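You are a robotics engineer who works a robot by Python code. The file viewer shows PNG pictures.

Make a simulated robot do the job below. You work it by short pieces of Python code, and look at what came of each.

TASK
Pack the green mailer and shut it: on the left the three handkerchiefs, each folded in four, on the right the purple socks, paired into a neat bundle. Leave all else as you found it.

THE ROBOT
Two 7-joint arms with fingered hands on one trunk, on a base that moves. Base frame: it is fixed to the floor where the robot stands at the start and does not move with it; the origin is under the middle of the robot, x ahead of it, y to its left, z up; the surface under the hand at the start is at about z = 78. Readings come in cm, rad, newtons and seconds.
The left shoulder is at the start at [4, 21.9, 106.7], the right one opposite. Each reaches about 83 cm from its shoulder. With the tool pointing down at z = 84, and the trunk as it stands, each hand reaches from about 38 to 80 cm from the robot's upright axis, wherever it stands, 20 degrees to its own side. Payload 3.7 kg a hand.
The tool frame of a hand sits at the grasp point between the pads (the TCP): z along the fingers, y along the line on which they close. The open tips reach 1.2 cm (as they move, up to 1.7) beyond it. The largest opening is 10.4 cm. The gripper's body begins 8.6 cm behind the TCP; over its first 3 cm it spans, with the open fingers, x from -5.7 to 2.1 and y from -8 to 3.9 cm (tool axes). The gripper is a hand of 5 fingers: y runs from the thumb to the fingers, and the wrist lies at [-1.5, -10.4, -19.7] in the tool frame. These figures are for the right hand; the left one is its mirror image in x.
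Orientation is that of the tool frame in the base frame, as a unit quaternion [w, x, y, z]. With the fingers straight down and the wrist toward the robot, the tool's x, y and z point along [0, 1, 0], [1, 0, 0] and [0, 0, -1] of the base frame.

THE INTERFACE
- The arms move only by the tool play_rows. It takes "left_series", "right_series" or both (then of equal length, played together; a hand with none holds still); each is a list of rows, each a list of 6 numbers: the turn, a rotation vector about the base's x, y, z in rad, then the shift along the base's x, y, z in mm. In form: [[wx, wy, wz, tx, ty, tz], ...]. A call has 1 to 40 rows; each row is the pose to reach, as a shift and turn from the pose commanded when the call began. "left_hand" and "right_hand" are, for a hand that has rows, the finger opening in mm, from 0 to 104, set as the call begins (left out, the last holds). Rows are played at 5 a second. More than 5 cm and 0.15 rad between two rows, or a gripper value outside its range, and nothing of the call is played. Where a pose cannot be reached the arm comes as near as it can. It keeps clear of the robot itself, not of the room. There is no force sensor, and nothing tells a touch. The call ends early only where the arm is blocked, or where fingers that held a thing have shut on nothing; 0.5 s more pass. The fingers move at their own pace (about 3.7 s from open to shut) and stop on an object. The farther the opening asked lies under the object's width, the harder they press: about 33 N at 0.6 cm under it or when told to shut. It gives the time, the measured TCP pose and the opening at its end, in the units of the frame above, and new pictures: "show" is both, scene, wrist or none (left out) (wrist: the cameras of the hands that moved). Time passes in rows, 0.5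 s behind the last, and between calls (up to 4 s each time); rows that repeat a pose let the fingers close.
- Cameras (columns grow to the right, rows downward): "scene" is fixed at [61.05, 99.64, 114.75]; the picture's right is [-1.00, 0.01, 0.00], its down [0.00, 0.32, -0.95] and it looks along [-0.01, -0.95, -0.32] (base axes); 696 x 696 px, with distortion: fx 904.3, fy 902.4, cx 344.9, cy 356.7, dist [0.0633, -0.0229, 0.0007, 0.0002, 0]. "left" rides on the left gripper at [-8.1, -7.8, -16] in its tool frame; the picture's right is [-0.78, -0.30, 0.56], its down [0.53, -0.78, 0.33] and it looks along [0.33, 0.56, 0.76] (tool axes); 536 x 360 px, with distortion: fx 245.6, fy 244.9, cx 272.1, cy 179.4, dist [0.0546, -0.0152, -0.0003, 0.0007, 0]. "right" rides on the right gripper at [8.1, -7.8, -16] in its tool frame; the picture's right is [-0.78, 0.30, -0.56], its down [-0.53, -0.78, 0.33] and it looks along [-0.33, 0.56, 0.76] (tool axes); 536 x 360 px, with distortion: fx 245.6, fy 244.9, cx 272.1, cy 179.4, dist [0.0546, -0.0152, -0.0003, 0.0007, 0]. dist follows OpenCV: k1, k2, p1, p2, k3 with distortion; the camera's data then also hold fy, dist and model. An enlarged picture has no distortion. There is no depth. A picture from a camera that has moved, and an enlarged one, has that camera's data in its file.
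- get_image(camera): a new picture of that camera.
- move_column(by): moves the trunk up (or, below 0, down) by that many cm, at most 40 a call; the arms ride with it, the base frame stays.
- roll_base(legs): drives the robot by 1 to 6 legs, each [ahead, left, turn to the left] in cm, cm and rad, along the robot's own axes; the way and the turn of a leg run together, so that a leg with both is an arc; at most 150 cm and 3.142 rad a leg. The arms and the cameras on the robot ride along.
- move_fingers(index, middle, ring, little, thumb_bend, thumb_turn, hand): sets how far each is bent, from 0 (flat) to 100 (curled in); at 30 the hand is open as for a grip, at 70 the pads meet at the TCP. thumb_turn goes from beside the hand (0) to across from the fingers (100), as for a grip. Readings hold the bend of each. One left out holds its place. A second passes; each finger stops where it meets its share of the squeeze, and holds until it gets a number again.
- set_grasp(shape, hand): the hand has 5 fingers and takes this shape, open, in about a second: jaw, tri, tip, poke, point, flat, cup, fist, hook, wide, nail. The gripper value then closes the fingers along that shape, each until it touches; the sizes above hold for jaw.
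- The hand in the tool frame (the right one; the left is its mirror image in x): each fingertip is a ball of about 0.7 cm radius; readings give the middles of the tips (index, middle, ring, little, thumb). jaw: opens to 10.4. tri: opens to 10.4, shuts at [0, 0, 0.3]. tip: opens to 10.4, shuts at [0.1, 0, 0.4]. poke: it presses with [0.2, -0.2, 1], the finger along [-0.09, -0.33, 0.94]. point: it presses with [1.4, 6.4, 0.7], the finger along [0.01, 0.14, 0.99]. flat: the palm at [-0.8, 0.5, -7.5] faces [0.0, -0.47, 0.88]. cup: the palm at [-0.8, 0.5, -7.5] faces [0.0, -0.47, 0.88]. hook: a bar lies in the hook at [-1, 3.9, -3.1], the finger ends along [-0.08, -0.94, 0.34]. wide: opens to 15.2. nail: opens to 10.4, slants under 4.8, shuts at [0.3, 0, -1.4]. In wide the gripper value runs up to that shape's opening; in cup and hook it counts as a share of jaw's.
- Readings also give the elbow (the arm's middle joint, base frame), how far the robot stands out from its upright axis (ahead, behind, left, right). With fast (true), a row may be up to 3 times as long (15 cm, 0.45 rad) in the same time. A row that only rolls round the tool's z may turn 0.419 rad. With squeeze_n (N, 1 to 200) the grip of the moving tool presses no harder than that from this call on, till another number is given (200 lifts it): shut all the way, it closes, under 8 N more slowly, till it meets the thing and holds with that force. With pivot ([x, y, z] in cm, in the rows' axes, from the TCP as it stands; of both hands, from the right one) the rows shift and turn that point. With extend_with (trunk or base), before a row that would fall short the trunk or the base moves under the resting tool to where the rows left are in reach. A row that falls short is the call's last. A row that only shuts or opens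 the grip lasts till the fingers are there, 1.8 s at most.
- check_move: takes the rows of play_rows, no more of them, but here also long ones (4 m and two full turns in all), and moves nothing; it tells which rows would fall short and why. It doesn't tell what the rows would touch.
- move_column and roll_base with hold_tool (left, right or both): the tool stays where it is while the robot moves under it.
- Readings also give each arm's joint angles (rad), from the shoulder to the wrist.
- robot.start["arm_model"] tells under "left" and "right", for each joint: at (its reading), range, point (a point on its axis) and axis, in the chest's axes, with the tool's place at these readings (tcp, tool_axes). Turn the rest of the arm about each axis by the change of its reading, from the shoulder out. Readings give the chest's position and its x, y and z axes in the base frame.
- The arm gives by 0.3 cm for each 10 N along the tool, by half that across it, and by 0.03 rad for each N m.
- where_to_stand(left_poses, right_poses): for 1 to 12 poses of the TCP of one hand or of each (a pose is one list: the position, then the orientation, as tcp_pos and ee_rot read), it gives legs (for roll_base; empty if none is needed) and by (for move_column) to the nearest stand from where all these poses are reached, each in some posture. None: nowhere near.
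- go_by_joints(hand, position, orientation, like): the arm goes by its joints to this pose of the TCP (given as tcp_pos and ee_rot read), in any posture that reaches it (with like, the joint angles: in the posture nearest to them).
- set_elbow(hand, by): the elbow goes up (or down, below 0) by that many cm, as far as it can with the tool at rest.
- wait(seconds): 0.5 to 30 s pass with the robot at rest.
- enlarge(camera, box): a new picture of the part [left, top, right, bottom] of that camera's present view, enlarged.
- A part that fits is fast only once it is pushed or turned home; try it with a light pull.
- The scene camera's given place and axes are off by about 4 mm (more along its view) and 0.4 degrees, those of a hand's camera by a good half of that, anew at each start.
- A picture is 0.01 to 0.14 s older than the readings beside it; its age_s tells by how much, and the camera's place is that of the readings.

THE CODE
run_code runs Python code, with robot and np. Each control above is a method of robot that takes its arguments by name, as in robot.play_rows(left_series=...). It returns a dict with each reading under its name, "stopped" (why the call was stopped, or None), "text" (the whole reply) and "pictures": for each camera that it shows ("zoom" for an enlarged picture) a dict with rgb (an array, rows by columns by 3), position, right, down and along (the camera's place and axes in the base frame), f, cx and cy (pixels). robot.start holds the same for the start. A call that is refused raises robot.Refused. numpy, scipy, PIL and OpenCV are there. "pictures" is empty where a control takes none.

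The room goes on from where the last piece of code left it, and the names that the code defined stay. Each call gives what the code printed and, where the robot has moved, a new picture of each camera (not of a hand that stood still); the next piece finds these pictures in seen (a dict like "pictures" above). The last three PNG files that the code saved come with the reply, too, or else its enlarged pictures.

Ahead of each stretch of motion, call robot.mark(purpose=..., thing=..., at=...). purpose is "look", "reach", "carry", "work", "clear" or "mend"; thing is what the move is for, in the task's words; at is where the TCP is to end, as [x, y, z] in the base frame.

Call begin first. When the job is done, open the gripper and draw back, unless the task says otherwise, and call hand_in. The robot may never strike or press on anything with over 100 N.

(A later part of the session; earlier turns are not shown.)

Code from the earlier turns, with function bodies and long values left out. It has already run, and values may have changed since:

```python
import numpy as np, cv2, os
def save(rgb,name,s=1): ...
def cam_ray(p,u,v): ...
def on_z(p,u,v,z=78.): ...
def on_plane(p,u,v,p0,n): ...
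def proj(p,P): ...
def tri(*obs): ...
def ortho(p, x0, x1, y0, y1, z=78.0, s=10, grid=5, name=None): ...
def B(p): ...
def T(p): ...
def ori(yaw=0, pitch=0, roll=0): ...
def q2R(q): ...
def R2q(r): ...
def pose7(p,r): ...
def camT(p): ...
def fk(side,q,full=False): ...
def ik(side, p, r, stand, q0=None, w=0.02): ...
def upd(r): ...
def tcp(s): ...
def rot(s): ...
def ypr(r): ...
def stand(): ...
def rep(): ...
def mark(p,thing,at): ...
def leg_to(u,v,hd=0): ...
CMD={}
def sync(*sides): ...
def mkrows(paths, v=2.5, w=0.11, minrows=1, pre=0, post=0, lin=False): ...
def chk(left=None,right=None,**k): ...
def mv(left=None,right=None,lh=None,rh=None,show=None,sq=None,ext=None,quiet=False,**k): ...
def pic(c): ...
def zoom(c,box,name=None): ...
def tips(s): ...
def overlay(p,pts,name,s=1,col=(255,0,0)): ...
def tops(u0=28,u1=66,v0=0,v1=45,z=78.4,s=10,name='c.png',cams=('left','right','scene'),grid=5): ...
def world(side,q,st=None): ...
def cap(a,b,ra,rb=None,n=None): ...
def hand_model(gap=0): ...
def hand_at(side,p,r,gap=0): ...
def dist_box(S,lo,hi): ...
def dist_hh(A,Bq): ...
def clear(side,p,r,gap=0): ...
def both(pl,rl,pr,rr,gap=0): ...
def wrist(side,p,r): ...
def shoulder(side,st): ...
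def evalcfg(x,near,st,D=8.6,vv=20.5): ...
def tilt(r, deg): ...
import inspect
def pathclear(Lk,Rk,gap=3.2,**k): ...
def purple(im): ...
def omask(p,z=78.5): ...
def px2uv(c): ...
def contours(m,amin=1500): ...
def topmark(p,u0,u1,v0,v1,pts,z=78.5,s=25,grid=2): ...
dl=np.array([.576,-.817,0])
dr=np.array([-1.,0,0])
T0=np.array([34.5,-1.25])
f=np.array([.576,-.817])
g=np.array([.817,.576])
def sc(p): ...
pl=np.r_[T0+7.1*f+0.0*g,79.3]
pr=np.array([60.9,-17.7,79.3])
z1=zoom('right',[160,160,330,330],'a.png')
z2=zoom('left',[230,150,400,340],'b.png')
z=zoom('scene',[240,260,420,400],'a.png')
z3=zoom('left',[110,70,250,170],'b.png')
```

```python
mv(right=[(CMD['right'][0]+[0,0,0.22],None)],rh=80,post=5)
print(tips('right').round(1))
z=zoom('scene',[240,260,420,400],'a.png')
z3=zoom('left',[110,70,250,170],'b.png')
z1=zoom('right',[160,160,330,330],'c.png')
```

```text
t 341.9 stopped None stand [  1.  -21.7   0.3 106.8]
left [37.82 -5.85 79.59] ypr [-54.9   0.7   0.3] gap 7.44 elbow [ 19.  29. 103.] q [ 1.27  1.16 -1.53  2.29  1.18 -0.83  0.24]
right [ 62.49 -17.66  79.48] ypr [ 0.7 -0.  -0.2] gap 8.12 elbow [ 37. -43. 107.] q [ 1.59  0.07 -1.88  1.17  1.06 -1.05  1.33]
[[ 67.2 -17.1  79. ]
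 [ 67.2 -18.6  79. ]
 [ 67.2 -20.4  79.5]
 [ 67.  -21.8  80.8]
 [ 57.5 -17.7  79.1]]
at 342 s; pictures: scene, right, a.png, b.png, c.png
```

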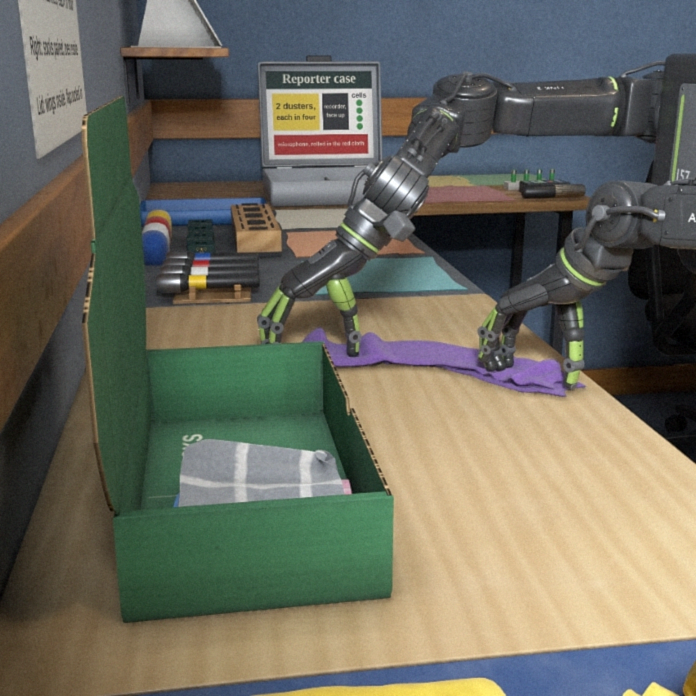

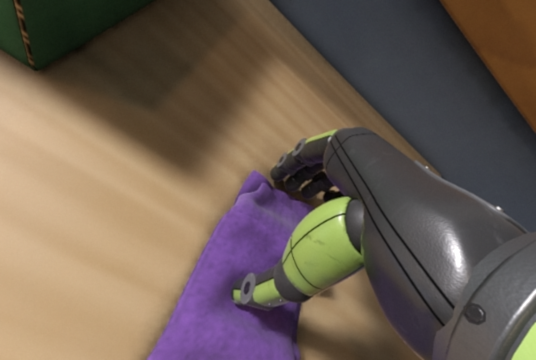

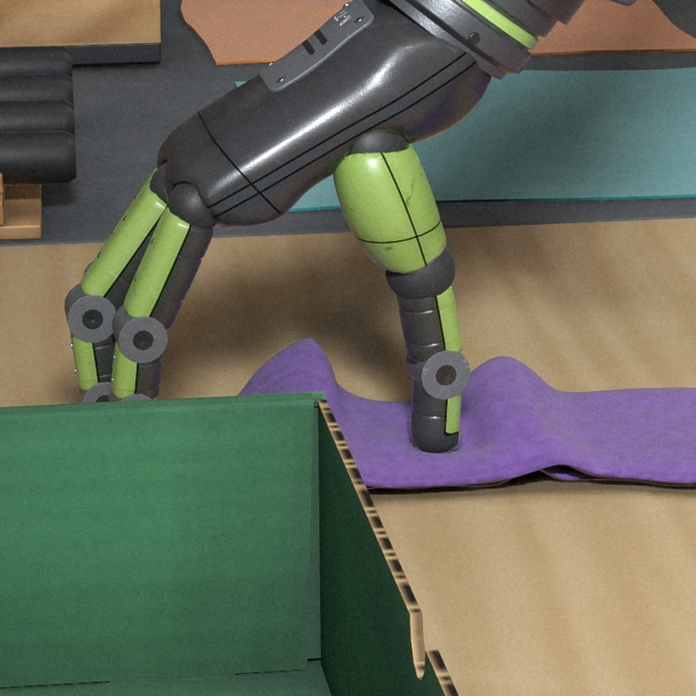

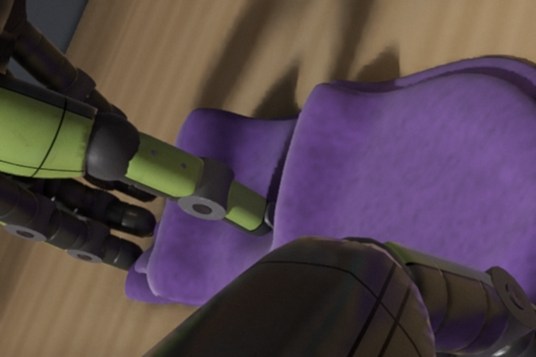

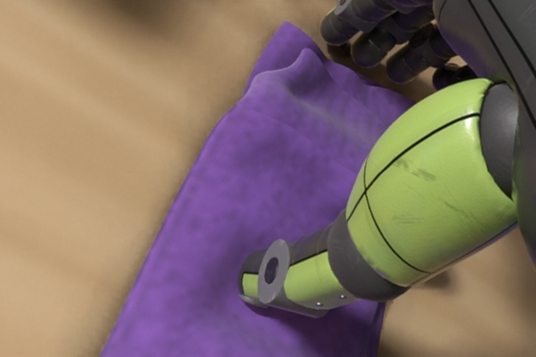

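```python
ps=tops(28,72,-30,6,z=79,s=12,grid=2)
save(np.hstack([topmark(pic('right'),52,72,-28,-8,tips('right'),z=79.0,s=30),topmark(pic('left'),52,72,-28,-8,tips('right'),z=79.0,s=30)]),'a.png')
```

```text
at 342 s; pictures: c.png, a.png
```

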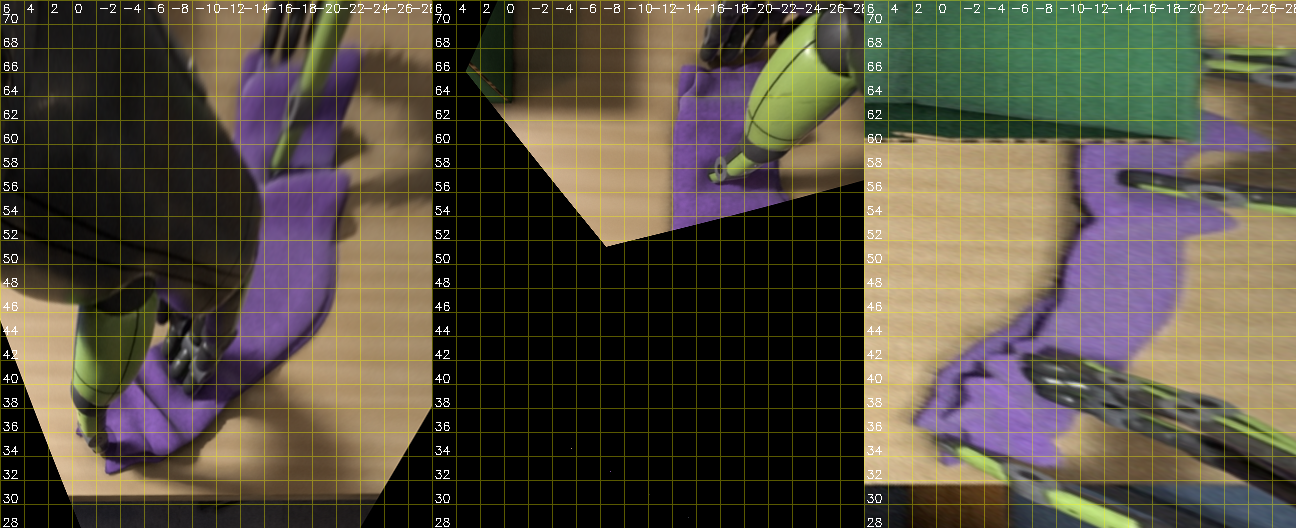

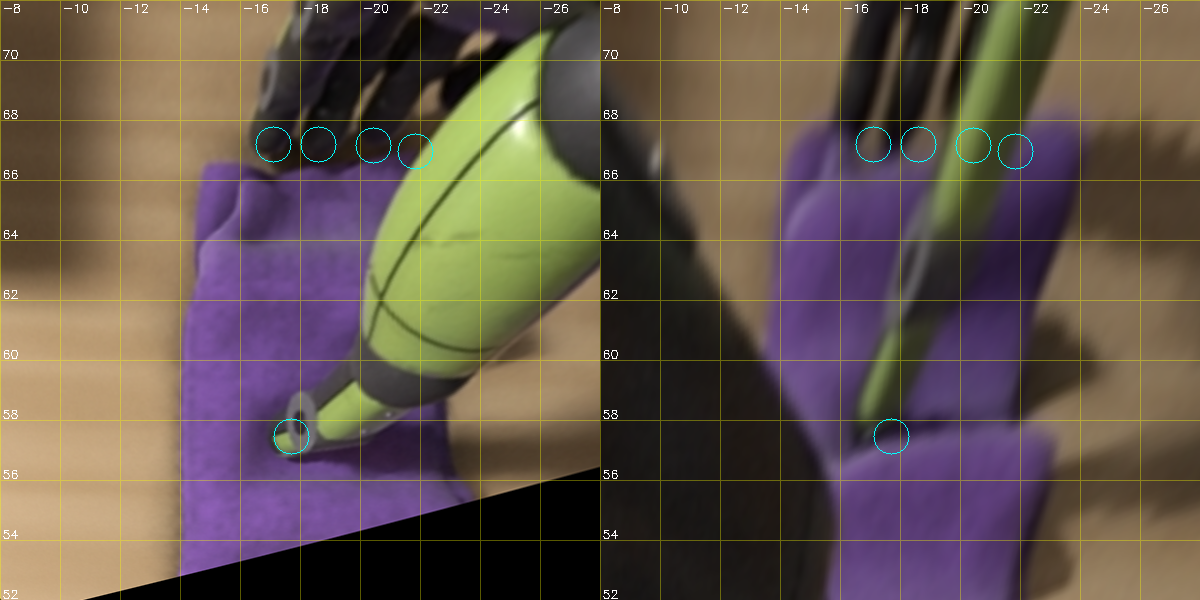

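```python
Lk=[([38.6,-6.8,83.5],ori(-53,0,0)),([44.6,-15.2,85],ori(-28,-0.2,0))]
Rk=[([62.2,-19,84],ori(3,0,0)),([56,-40,90],ori(50,12,0))]
pathclear(Lk,Rk,gap=7,v=3)
print(chk(Lk,Rk)['text'][:60])
```

```text
[37.8 -5.9 80.7] [ 62.5 -17.8  80.6]  L {'front': 19.8, 'back': 37.1, 'lid': 36.8, 'left': 40.8, 'right': 19.8} 
 R {'front': 15.2, 'back': 21.1, 'lid': 16.7, 'left': 44.2, 'right': 15.2}  hh 12.1
[38.4 -6.5 83.1] [ 62.3 -18.7  83.2]  L {'front': 19.5, 'back': 36.6, 'lid': 36.2, 'left': 41.9, 'right': 19.5} 
 R {'front': 17.0, 'back': 21.8, 'lid': 17.1, 'left': 46.0, 'right': 16.7}  hh 11.7
[38.8 -7.  83.7] [ 62.1 -19.4  84.5]  L {'front': 19.2, 'back': 36.2, 'lid': 35.7, 'left': 42.6, 'right': 19.2} 
 R {'front': 17.5, 'back': 22.4, 'lid': 17.7, 'left': 48.1, 'right': 17.3}  hh 11.3
[39.2 -7.6 84. ] [ 61.7 -20.7  85.1]  L {'front': 18.9, 'back': 35.9, 'lid': 35.3, 'left': 43.3, 'right': 18.9} 
 R {'front': 18.3, 'back': 23.5, 'lid': 18.7, 'left': 50.9, 'right': 18.2}  hh 11.1
[39.8 -8.4 84.2] [ 61.2 -22.6  85.8]  L {'front': 18.6, 'back': 35.4, 'lid': 34.7, 'left': 44.1, 'right': 18.6} 
 R {'front': 19.9, 'back': 25.4, 'lid': 20.3, 'left': 54.3, 'right': 19.8}  hh 11.4
[40.5 -9.4 84.4] [ 60.4 -25.1  86.6]  L {'front': 18.3, 'back': 34.9, 'lid': 34.0, 'left': 44.7, 'right': 18.3} 
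 R {'front': 22.1, 'back': 27.8, 'lid': 22.4, 'left': 56.5, 'right': 22.1}  hh 12.6
[ 41.2 -10.5  84.6] [ 59.6 -27.8  87.3]  L {'front': 18.1, 'back': 34.4, 'lid': 33.4, 'left': 45.4, 'right': 18.1} 
 R {'front': 24.5, 'back': 30.5, 'lid': 24.7, 'left': 59.0, 'right': 24.5}  hh 14.3
[ 42.  -11.5  84.8] [ 58.8 -30.5  87.9]  L {'front': 17.9, 'back': 34.0, 'lid': 32.7, 'left': 46.0, 'right': 17.9} 
 R {'front': 27.1, 'back': 33.2, 'lid': 27.2, 'left': 61.5, 'right': 27.1}  hh 16.4
[ 42.7 -12.6  84.9] [ 58.  -33.2  88.5]  L {'front': 17.8, 'back': 33.6, 'lid': 32.1, 'left': 46.7, 'right': 17.8} 
 R {'front': 29.7, 'back': 35.8, 'lid': 29.7, 'left': 64.1, 'right': 29.7}  hh 18.3
[ 43.5 -13.6  84.9] [ 57.2 -35.9  89.1]  L {'front': 17.8, 'back': 33.2, 'lid': 31.6, 'left': 47.3, 'right': 17.8} 
 R {'front': 32.3, 'back': 38.5, 'lid': 32.2, 'left': 66.7, 'right': 32.3}  hh 18.6
[ 44.2 -14.7  85. ] [ 56.4 -38.6  89.7]  L {'front': 17.9, 'back': 32.9, 'lid': 31.0, 'left': 48.0, 'right': 17.9} 
 R {'front': 35.1, 'back': 41.3, 'lid': 34.8, 'left': 69.4, 'right': 35.1}  hh 18.9
[ 44.6 -15.2  85. ] [ 56. -40.  90.]  L {'front': 17.9, 'back': 32.7, 'lid': 30.8, 'left': 48.4, 'right': 17.9} 
 R {'front': 36.4, 'back': 42.7, 'lid': 36.2, 'left': 70.7, 'right': 36.4}  hh 19.2
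14 rows: every row is in reach
left fingertips at the last pose, as now bent (base frame): [[50.4, -10.5, 84.6], [50.9, -8.8, 84.6], [51.6, -7.3, 85.0], [52.0, -6.0, 86.3], [42.2, -6.9, 84.7]]
right fingertips at the last pose, as now bent (base frame): [[63.2, -26.9, 90.5], [64.7, -27.8, 90.5], [66.1, -28.8, 90.9], [67.0, -29.9, 92.2], [58.8, -35.3, 88.6]]
every row is in reach
left fingertips at the last pose, as n
at 342 s; pictures: scene
```

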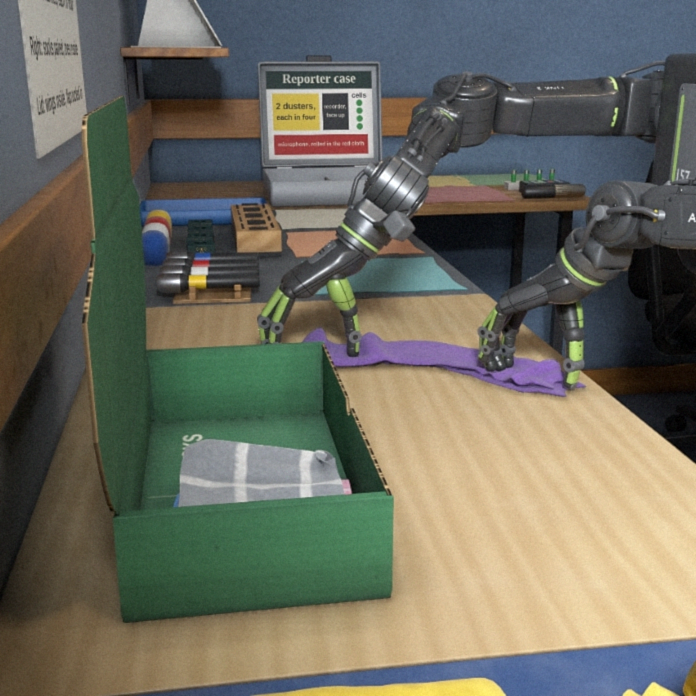

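```python
Lk=[([38.6,-6.8,83.5],ori(-53,0,0)),([44.6,-15.2,85],ori(-28,-0.2,0))]
Rk=[([62.2,-19,84],ori(3,0,0)),([57,-39,89],ori(68,12,0))]
mark('reach','purple socks (fold line at the heel)',[44.6,-15.2,85])
mv(Lk,Rk,lh=50,v=3,w=0.13,pre=0)
ps=tops(28,72,-30,6,z=79,s=12,grid=2)
z=zoom('scene',[300,240,620,420],'b.png')
```

```text
t 345.4 stopped None stand [  1.  -21.7   0.3 106.5]
left [ 44.69 -15.15  84.98] ypr [-28.2  -0.1   0.1] gap 4.84 elbow [ 30.  20. 103.] q [ 1.41  0.7  -1.45  2.15  0.94 -1.28  1.  ]
right [ 57.05 -38.92  88.91] ypr [67.9 12.1  0.1] gap 7.96 elbow [ 27. -66. 105.] q [ 1.51  0.88 -1.49  1.43  2.12 -0.94 -0.83]
at 345 s; pictures: scene, right, left, c.png, b.png
```

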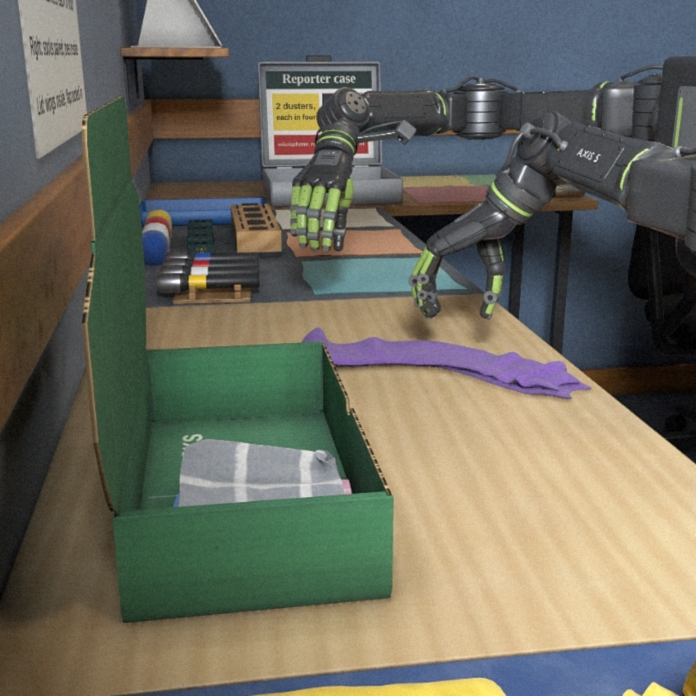

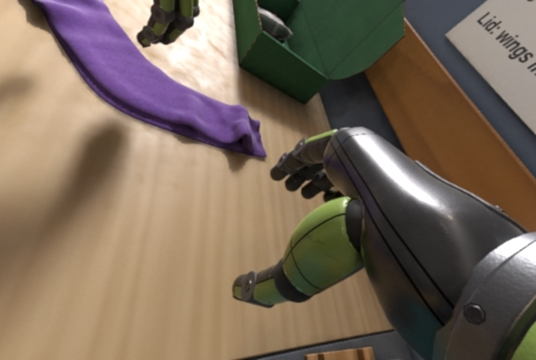

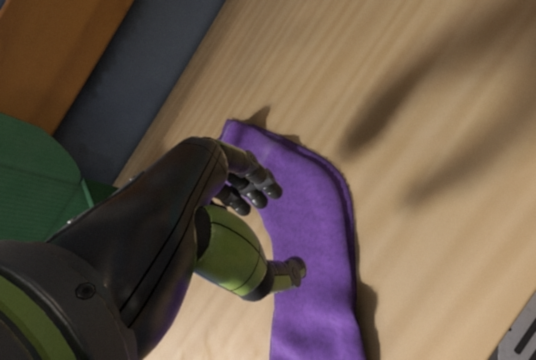

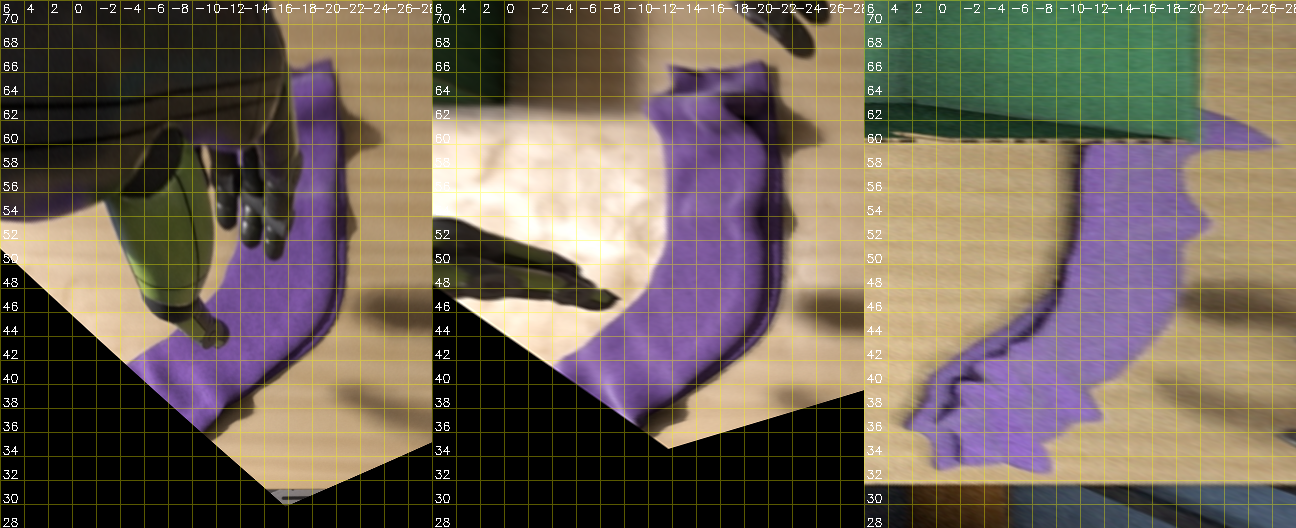

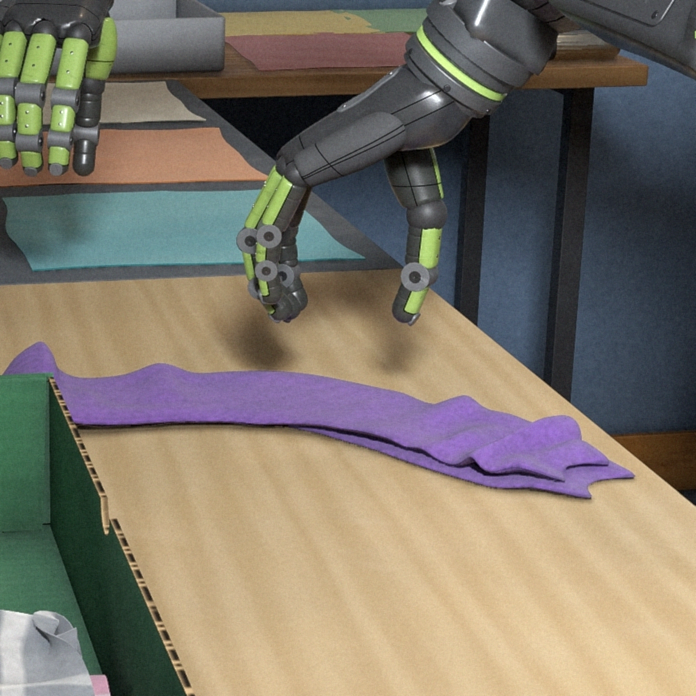

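```python
pl=np.array([45.2,-15.8,79.12]); r1=ori(-26,-0.4,0)
mark('reach','purple socks (fold line at the heel)',pl)
mv([(pl+[0,0,2.5],r1),(pl,r1)],lh=45,v=2,post=1)
mark('work','purple socks (fold the feet under the legs)',[49,-16.5,86])
mv([(None,None)],lh=0,post=1)
print(tips('left').round(1))
mv([(pl+[0.5,0,2.5],r1),([49,-16.5,86],ori(-24,0,0))],v=1.8)
z=zoom('scene',[300,240,620,420],'b.png')
z1=zoom('right',[20,0,290,180],'a.png')
```

```text
t 346.8 stopped None stand [  1.  -21.7   0.3 106.8]
left [ 45.3  -15.81  79.59] ypr [-26.2   0.2   0. ] gap 4.56 elbow [ 30.  19. 100.] q [ 1.29  0.67 -1.52  2.09  0.76 -1.22  1.06]
right [ 57.02 -38.93  88.93] ypr [67.9 12.1  0.1] gap 7.96 elbow [ 27. -66. 106.] q [ 1.51  0.88 -1.49  1.42  2.12 -0.94 -0.84]
t 349.5 stopped None stand [  1.  -21.7   0.3 106.8]
left [ 45.32 -15.94  79.56] ypr [-26.3   0.3   0.1] gap 0.96 elbow [ 30.  19. 100.] q [ 1.29  0.66 -1.52  2.09  0.76 -1.22  1.06]
right [ 57.02 -38.95  88.91] ypr [67.9 12.1  0.1] gap 7.96 elbow [ 27. -66. 106.] q [ 1.51  0.88 -1.49  1.42  2.12 -0.94 -0.83]
[[ 46.7 -17.3  79.3]
 [ 47.1 -15.6  79.2]
 [ 47.6 -14.   79.5]
 [ 48.4 -12.7  80.7]
 [ 45.3 -15.9  79.3]]
t 351.2 stopped None stand [  1.  -21.7   0.3 106.8]
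left [ 49.   -16.45  86.01] ypr [-24.   -0.1  -0.1] gap 0.86 elbow [ 32.  17. 103.] q [ 1.44  0.61 -1.44  1.98  0.96 -1.28  0.99]
right [ 57.05 -38.94  88.91] ypr [67.9 12.1  0.1] gap 7.96 elbow [ 27. -66. 106.] q [ 1.51  0.88 -1.49  1.43  2.12 -0.94 -0.83]
at 351 s; pictures: scene, left, b.png, a.png
```

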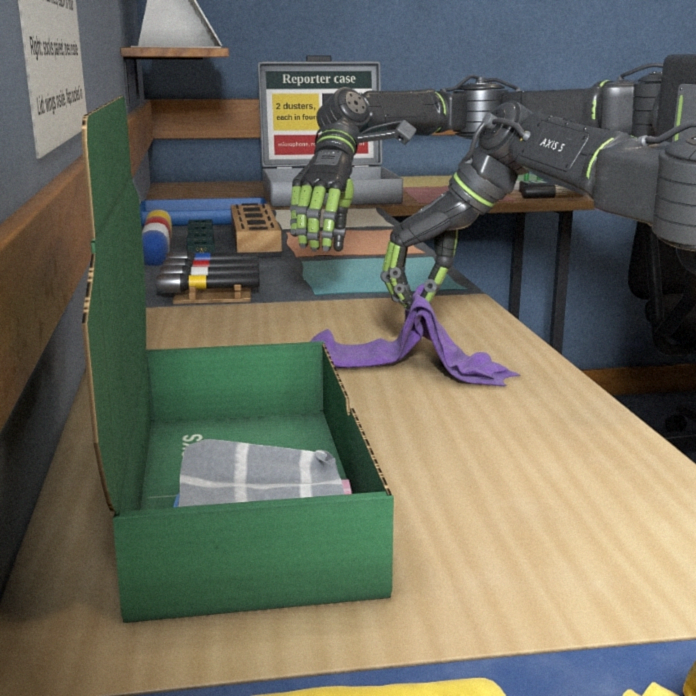

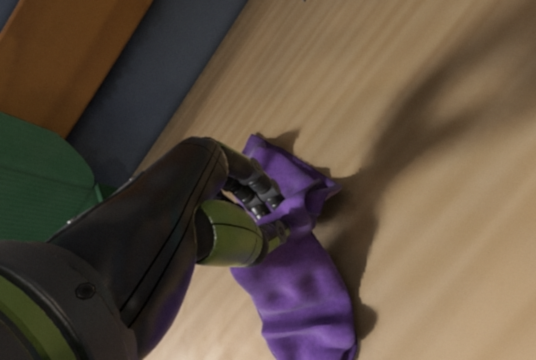

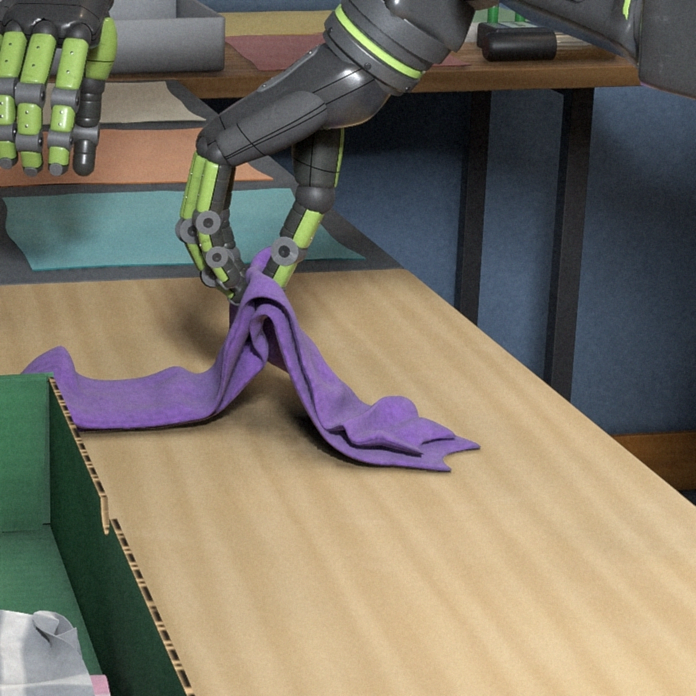

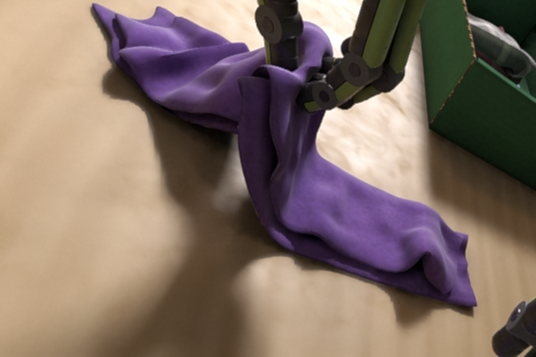

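```python
mark('work','purple socks (fold the feet under the legs)',[59,-17,97])
mv([([54,-16.8,91.5],ori(-20,2,0)),([59,-17,97],ori(-16,5,0))],v=2.2)
z=zoom('scene',[250,170,500,400],'b.png')
z1=zoom('right',[100,0,370,180],'a.png')
```

```text
t 353.2 stopped None stand [  1.  -21.7   0.3 106.8]
left [ 59.09 -17.04  96.97] ypr [-16.    5.1   0.1] gap 0.84 elbow [ 34.  13. 109.] q [ 1.62  0.45 -1.34  1.6   1.06 -1.33  0.87]
right [ 57.06 -38.97  88.88] ypr [67.9 12.1  0.1] gap 7.96 elbow [ 27. -66. 106.] q [ 1.51  0.88 -1.49  1.43  2.12 -0.93 -0.83]
at 355 s; pictures: scene, left, b.png, a.png
```

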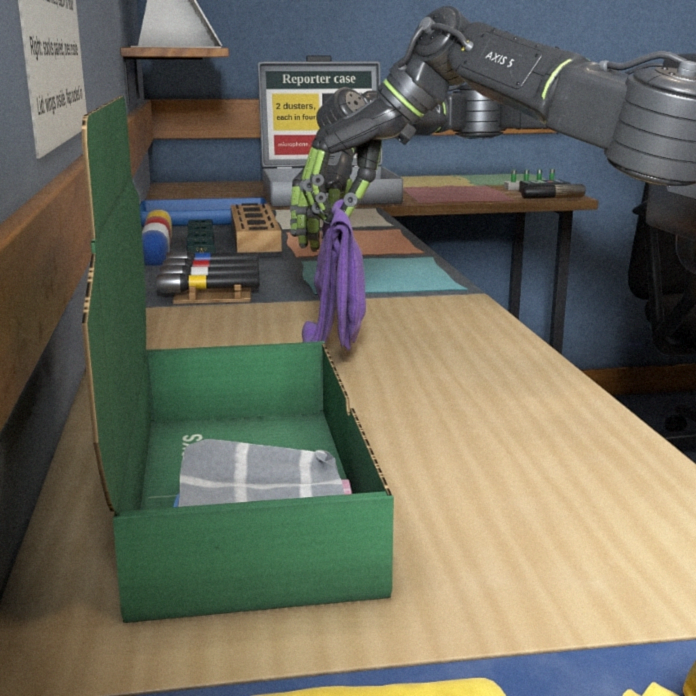

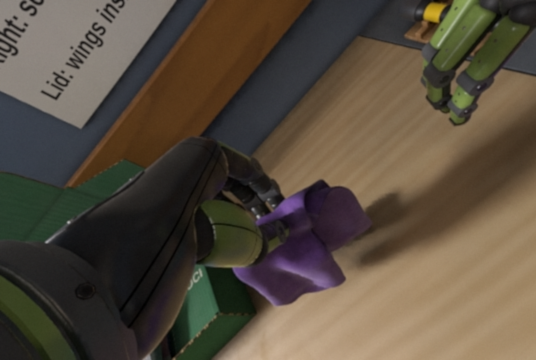

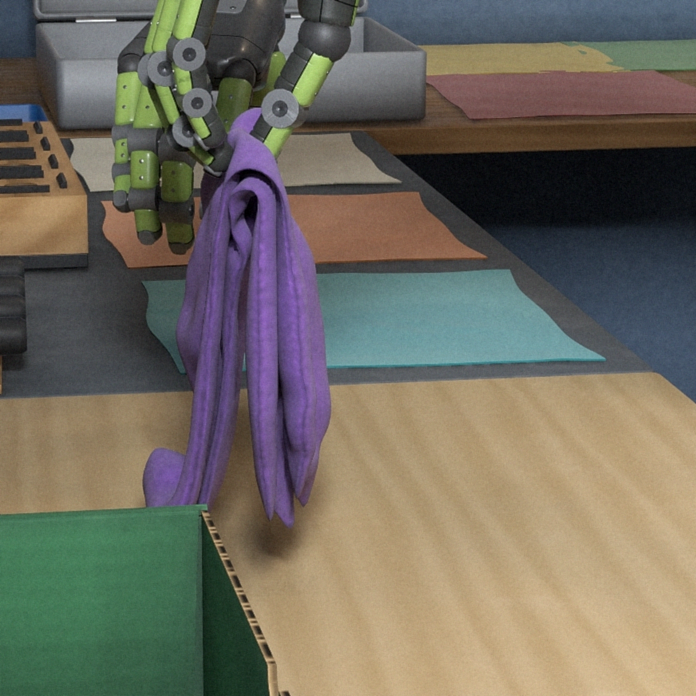

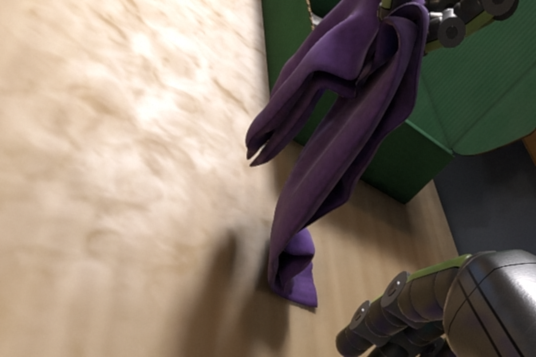

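```python
print('toe low',tri((z,290,527),(z1,252,166)),tri((z,303,506),(z1,247,158)),tri((z,271,520),(z1,252,166)))
print('cuff',on_z(z1,316,307,78.5).round(1),on_z(z1,270,287,78.5).round(1),on_z(z1,313,245,79).round(1))
z2=zoom('left',[220,160,400,320],'c.png')
p=pic('right'); save(ortho(p,50,70,-26,-4,s=25,z=78.3,grid=2),'a.png')
```

```text
toe low (array([ 58.38, -11.77,  81.24]), [0.68, 0.68]) (array([ 57.64, -12.22,  81.97]), [0.58, 0.58]) (array([ 58.74, -11.98,  81.4 ]), [0.25, 0.25])
cuff [ 66.1 -21.5  78.5] [ 61.8 -21.1  78.5] [ 66.3 -14.9  79. ]
at 355 s; pictures: c.png, a.png
```

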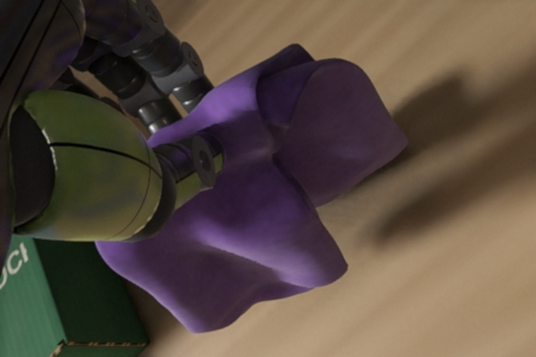

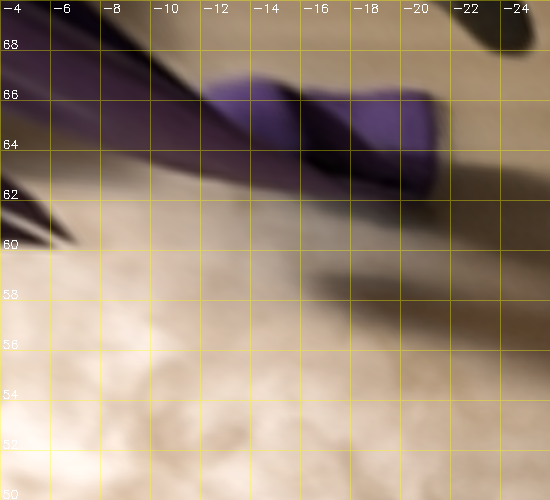

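```python
Lk=[([59.3,-21,95.4],ori(-18,6,0)),([57.3,-22.2,93.3],ori(-19,8,0)),([53,-21,89.7],ori(-20,13,0)),([47.5,-19,84.5],ori(-22,21,0)),([43.2,-17.8,81.2],ori(-23,28,0))]
print(chk(Lk,None)['text'][:60])
print(ik('left',Lk[-1][0],Lk[-1][1],stand(),np.array([1.62,.45,-1.34,1.6,1.06,-1.33,.87])))
for p,r in Lk[:3]: both(np.array(p),r,CMD['right'][0],CMD['right'][1],8)
mark('work','purple socks (fold the feet under the legs)',Lk[-1][0])
mv(Lk,v=1.5)
z=zoom('scene',[300,240,560,400],'b.png')
z1=zoom('right',[20,0,290,180],'a.png')
```

```text
12 rows: every row is in reach
left fingertips at the last pose, as now bent (base frame): [[46.8, -12.2, 81.7], [47.1, -10.5, 81.5], [47.1, -8.7, 81.7], [47.1, -7.2, 82.9], [45.4, -11.2, 80.9]]
every row is in reach
left fingertips at the last pose, as n
(array([ 0.99052776,  0.74258676, -1.52971128,  2.35193267, -0.06952369,
       -1.23944077,  1.3578704 ]), np.float64(6.733805897946401e-05), array([25.41778792, 20.11921082, 93.47601842]))
 L {'front': 20.4, 'back': 26.1, 'lid': 19.3, 'left': 53.1, 'right': 20.4} 
 R {'front': 34.4, 'back': 40.5, 'lid': 34.2, 'left': 68.7, 'right': 34.4}  hh 10.7
 L {'front': 20.7, 'back': 27.6, 'lid': 21.8, 'left': 53.8, 'right': 20.7} 
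 R {'front': 34.4, 'back': 40.5, 'lid': 34.2, 'left': 68.7, 'right': 34.4}  hh 8.9
 L {'front': 19.1, 'back': 29.2, 'lid': 25.2, 'left': 52.2, 'right': 19.1} 
 R {'front': 34.4, 'back': 40.5, 'lid': 34.2, 'left': 68.7, 'right': 34.4}  hh 9.9
t 359.7 stopped None stand [  1.  -21.7   0.3 106.8]
left [ 43.19 -17.74  81.11] ypr [-22.9  28.    0.2] gap 0.82 elbow [27. 20. 95.] q [ 1.1   0.72 -1.65  2.35 -0.08 -1.27  1.45]
right [ 57.06 -38.94  88.89] ypr [67.9 12.1  0.1] gap 7.96 elbow [ 27. -66. 106.] q [ 1.5   0.88 -1.49  1.42  2.12 -0.93 -0.84]
at 360 s; pictures: scene, left, b.png, a.png
```

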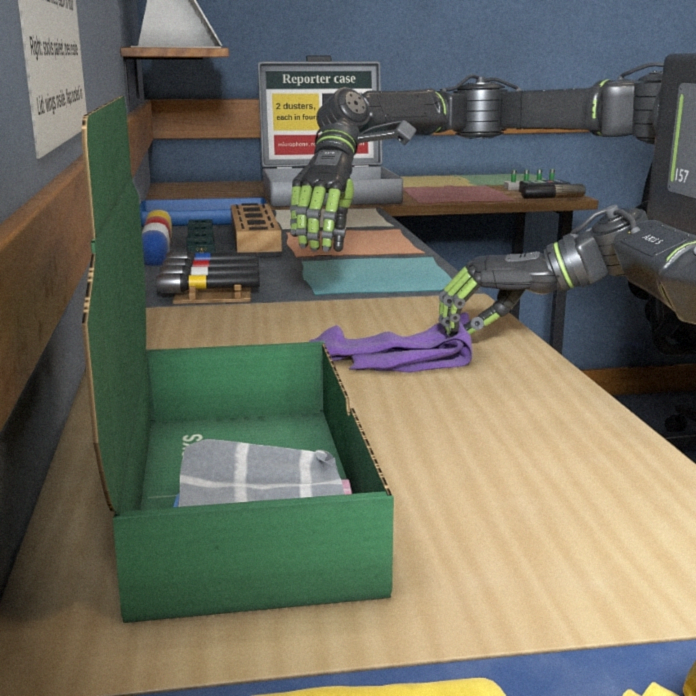

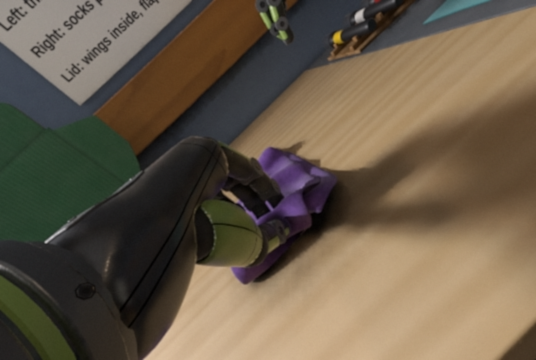

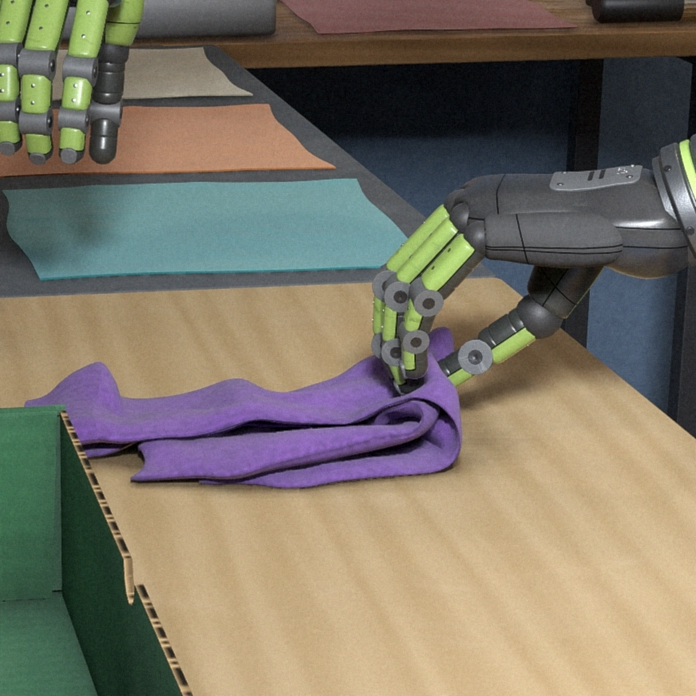

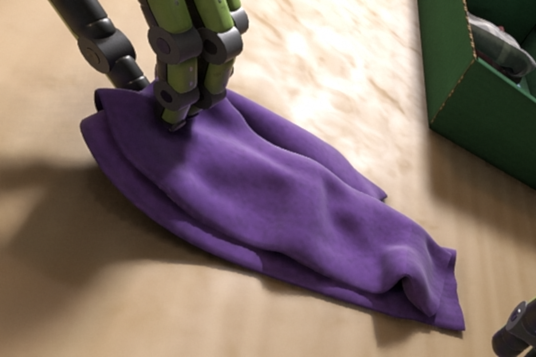

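```python
save(np.hstack([ortho(z1,36,70,-28,-4,s=20,z=79.0,grid=2),ortho(z,36,70,-28,-4,s=20,z=78.6,grid=2)]),'c.png')
print('toe horn',tri((z,131,481),(z1,387,198)),tri((z,137,445),(z1,387,198)))
```

```text
toe horn (array([ 58.5 , -12.62,  78.29]), [0.3, 0.3]) (array([ 57.92, -14.18,  79.44]), [0.26, 0.26])
at 360 s; pictures: c.png
```

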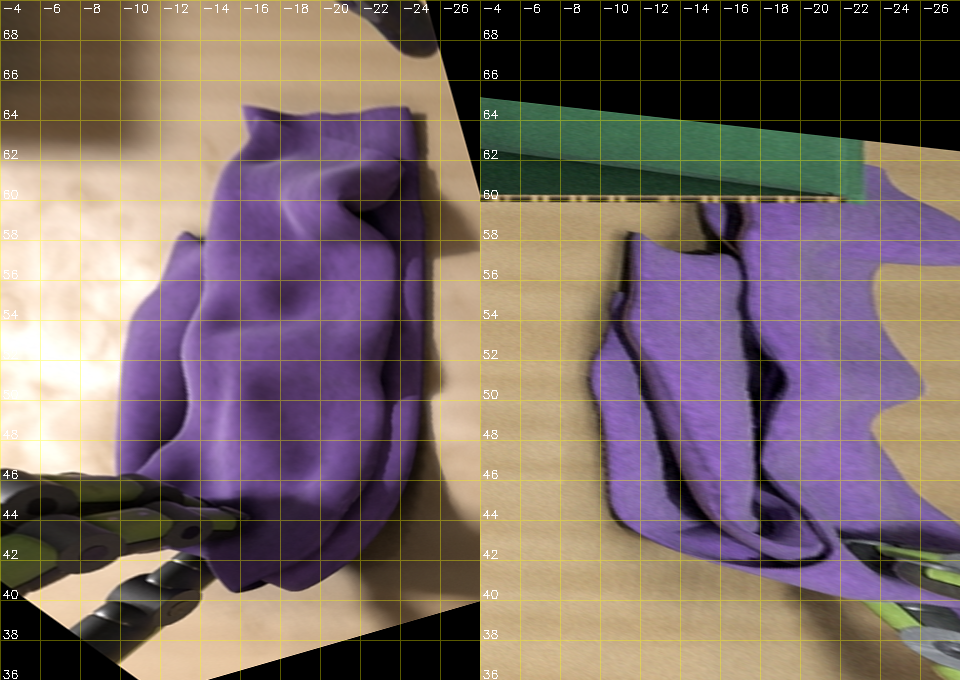

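```python
pr=np.array([62.9,-19.9,79.28])
Rk=[([61.5,-27,86.5],ori(25,3,0)),([62.9,-20.2,83],ori(2,0,0)),(pr,ori(0,0,0))]
print(chk(None,Rk)['text'][:40])
for p,r in Rk+[([62.6,-12.6,79.3],ori(20))]: both(CMD['left'][0],CMD['left'][1],np.array(p),r,1.0)
mark('mend','purple socks (swing the legs over the toes)',pr)
mv(right=Rk,rh=0,v=2.2,w=0.1,post=1)
print(tips('right').round(1))
z=zoom('scene',[280,240,540,400],'b.png')
```

```text
14 rows: every row is in reach
right fingertips at the last pose, as now bent (base frame): [[69.7, -9.0, 78.8], [70.0, -10.7, 78.8], [70.2, -12.4, 79.2], [70.2, -13.8, 80.5], [60.4, -11.0, 79.0]]
every row is in reach
right fingertips a
 L {'front': 21.9, 'back': 37.6, 'lid': 36.0, 'left': 50.6, 'right': 21.9} 
 R {'front': 24.4, 'back': 30.0, 'lid': 24.6, 'left': 58.9, 'right': 24.4}  hh 13.0
 L {'front': 21.9, 'back': 37.6, 'lid': 36.0, 'left': 50.6, 'right': 21.9} 
 R {'front': 18.0, 'back': 23.9, 'lid': 19.1, 'left': 47.2, 'right': 18.0}  hh 11.2
 L {'front': 21.9, 'back': 37.6, 'lid': 36.0, 'left': 50.6, 'right': 21.9} 
 R {'front': 15.2, 'back': 23.5, 'lid': 18.9, 'left': 45.7, 'right': 15.2}  hh 8.3
 L {'front': 21.9, 'back': 37.6, 'lid': 36.0, 'left': 50.6, 'right': 21.9} 
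 R {'front': 9.8, 'back': 18.4, 'lid': 15.5, 'left': 42.5, 'right': 9.7}  hh 8.1
t 363.5 stopped None stand [  1.  -21.7   0.3 106.8]
left [ 43.18 -17.66  81.13] ypr [-22.9  28.    0.1] gap 0.82 elbow [27. 20. 95.] q [ 1.1   0.72 -1.65  2.35 -0.08 -1.27  1.45]
right [ 62.94 -19.66  79.38] ypr [-0.1 -0.2  0. ] gap 0.0 elbow [ 37. -45. 108.] q [ 1.62  0.11 -1.93  1.2   1.09 -1.02  1.34]
[[ 63.1 -19.   78.9]
 [ 63.  -20.7  79. ]
 [ 62.9 -22.4  79.2]
 [ 63.  -23.9  80.6]
 [ 62.7 -19.8  79.1]]
at 363 s; pictures: scene, right, b.png
```

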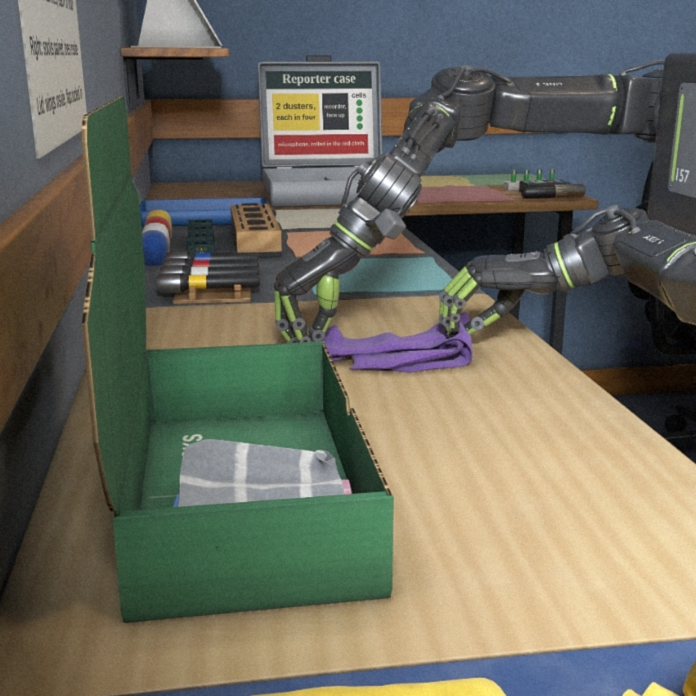

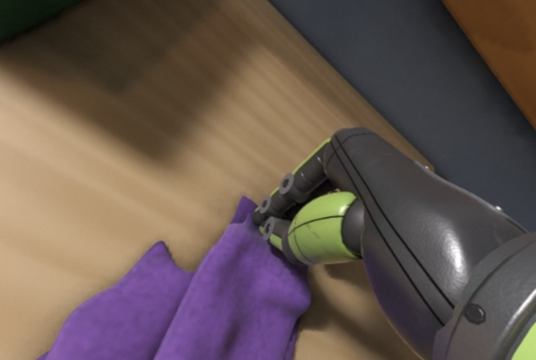

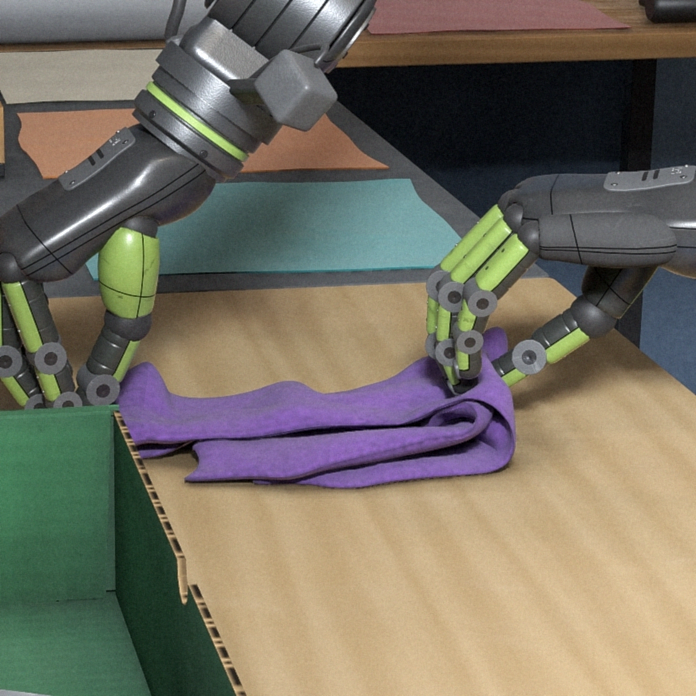

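```python
c0=np.array([44,-19.]); Rk=[]
for a,rad in ((2,19.2),(10,19.7),(19,20.0)):
    Rk.append(([c0[0]+rad*np.cos(np.radians(a)),c0[1]+rad*np.sin(np.radians(a))-0.3,79.17],ori(a*0.9+1,0,0)))
print([np.round(k[0],1) for k in Rk])
mark('mend','purple socks (swing the legs over the toes)',Rk[-1][0])
mv(right=Rk,v=1.1,post=1)
z=zoom('scene',[280,240,540,400],'b.png')
ps=tops(36,70,-28,-4,z=79.3,s=16,grid=2,cams=('right','scene'))
```

```text
[array([ 63.2, -18.6,  79.2]), array([ 63.4, -15.9,  79.2]), array([ 62.9, -12.8,  79.2])]
t 365.7 stopped None stand [  1.  -21.7   0.3 106.8]
left [ 43.19 -17.66  81.15] ypr [-22.8  28.    0.1] gap 0.82 elbow [27. 20. 95.] q [ 1.1   0.72 -1.65  2.35 -0.08 -1.28  1.45]
right [ 63.   -12.61  79.32] ypr [18.  -0.  -0.2] gap 0.0 elbow [ 37. -40. 106.] q [ 1.56 -0.02 -1.86  1.01  1.19 -0.88  0.96]
at 366 s; pictures: scene, right, b.png, c.png
```

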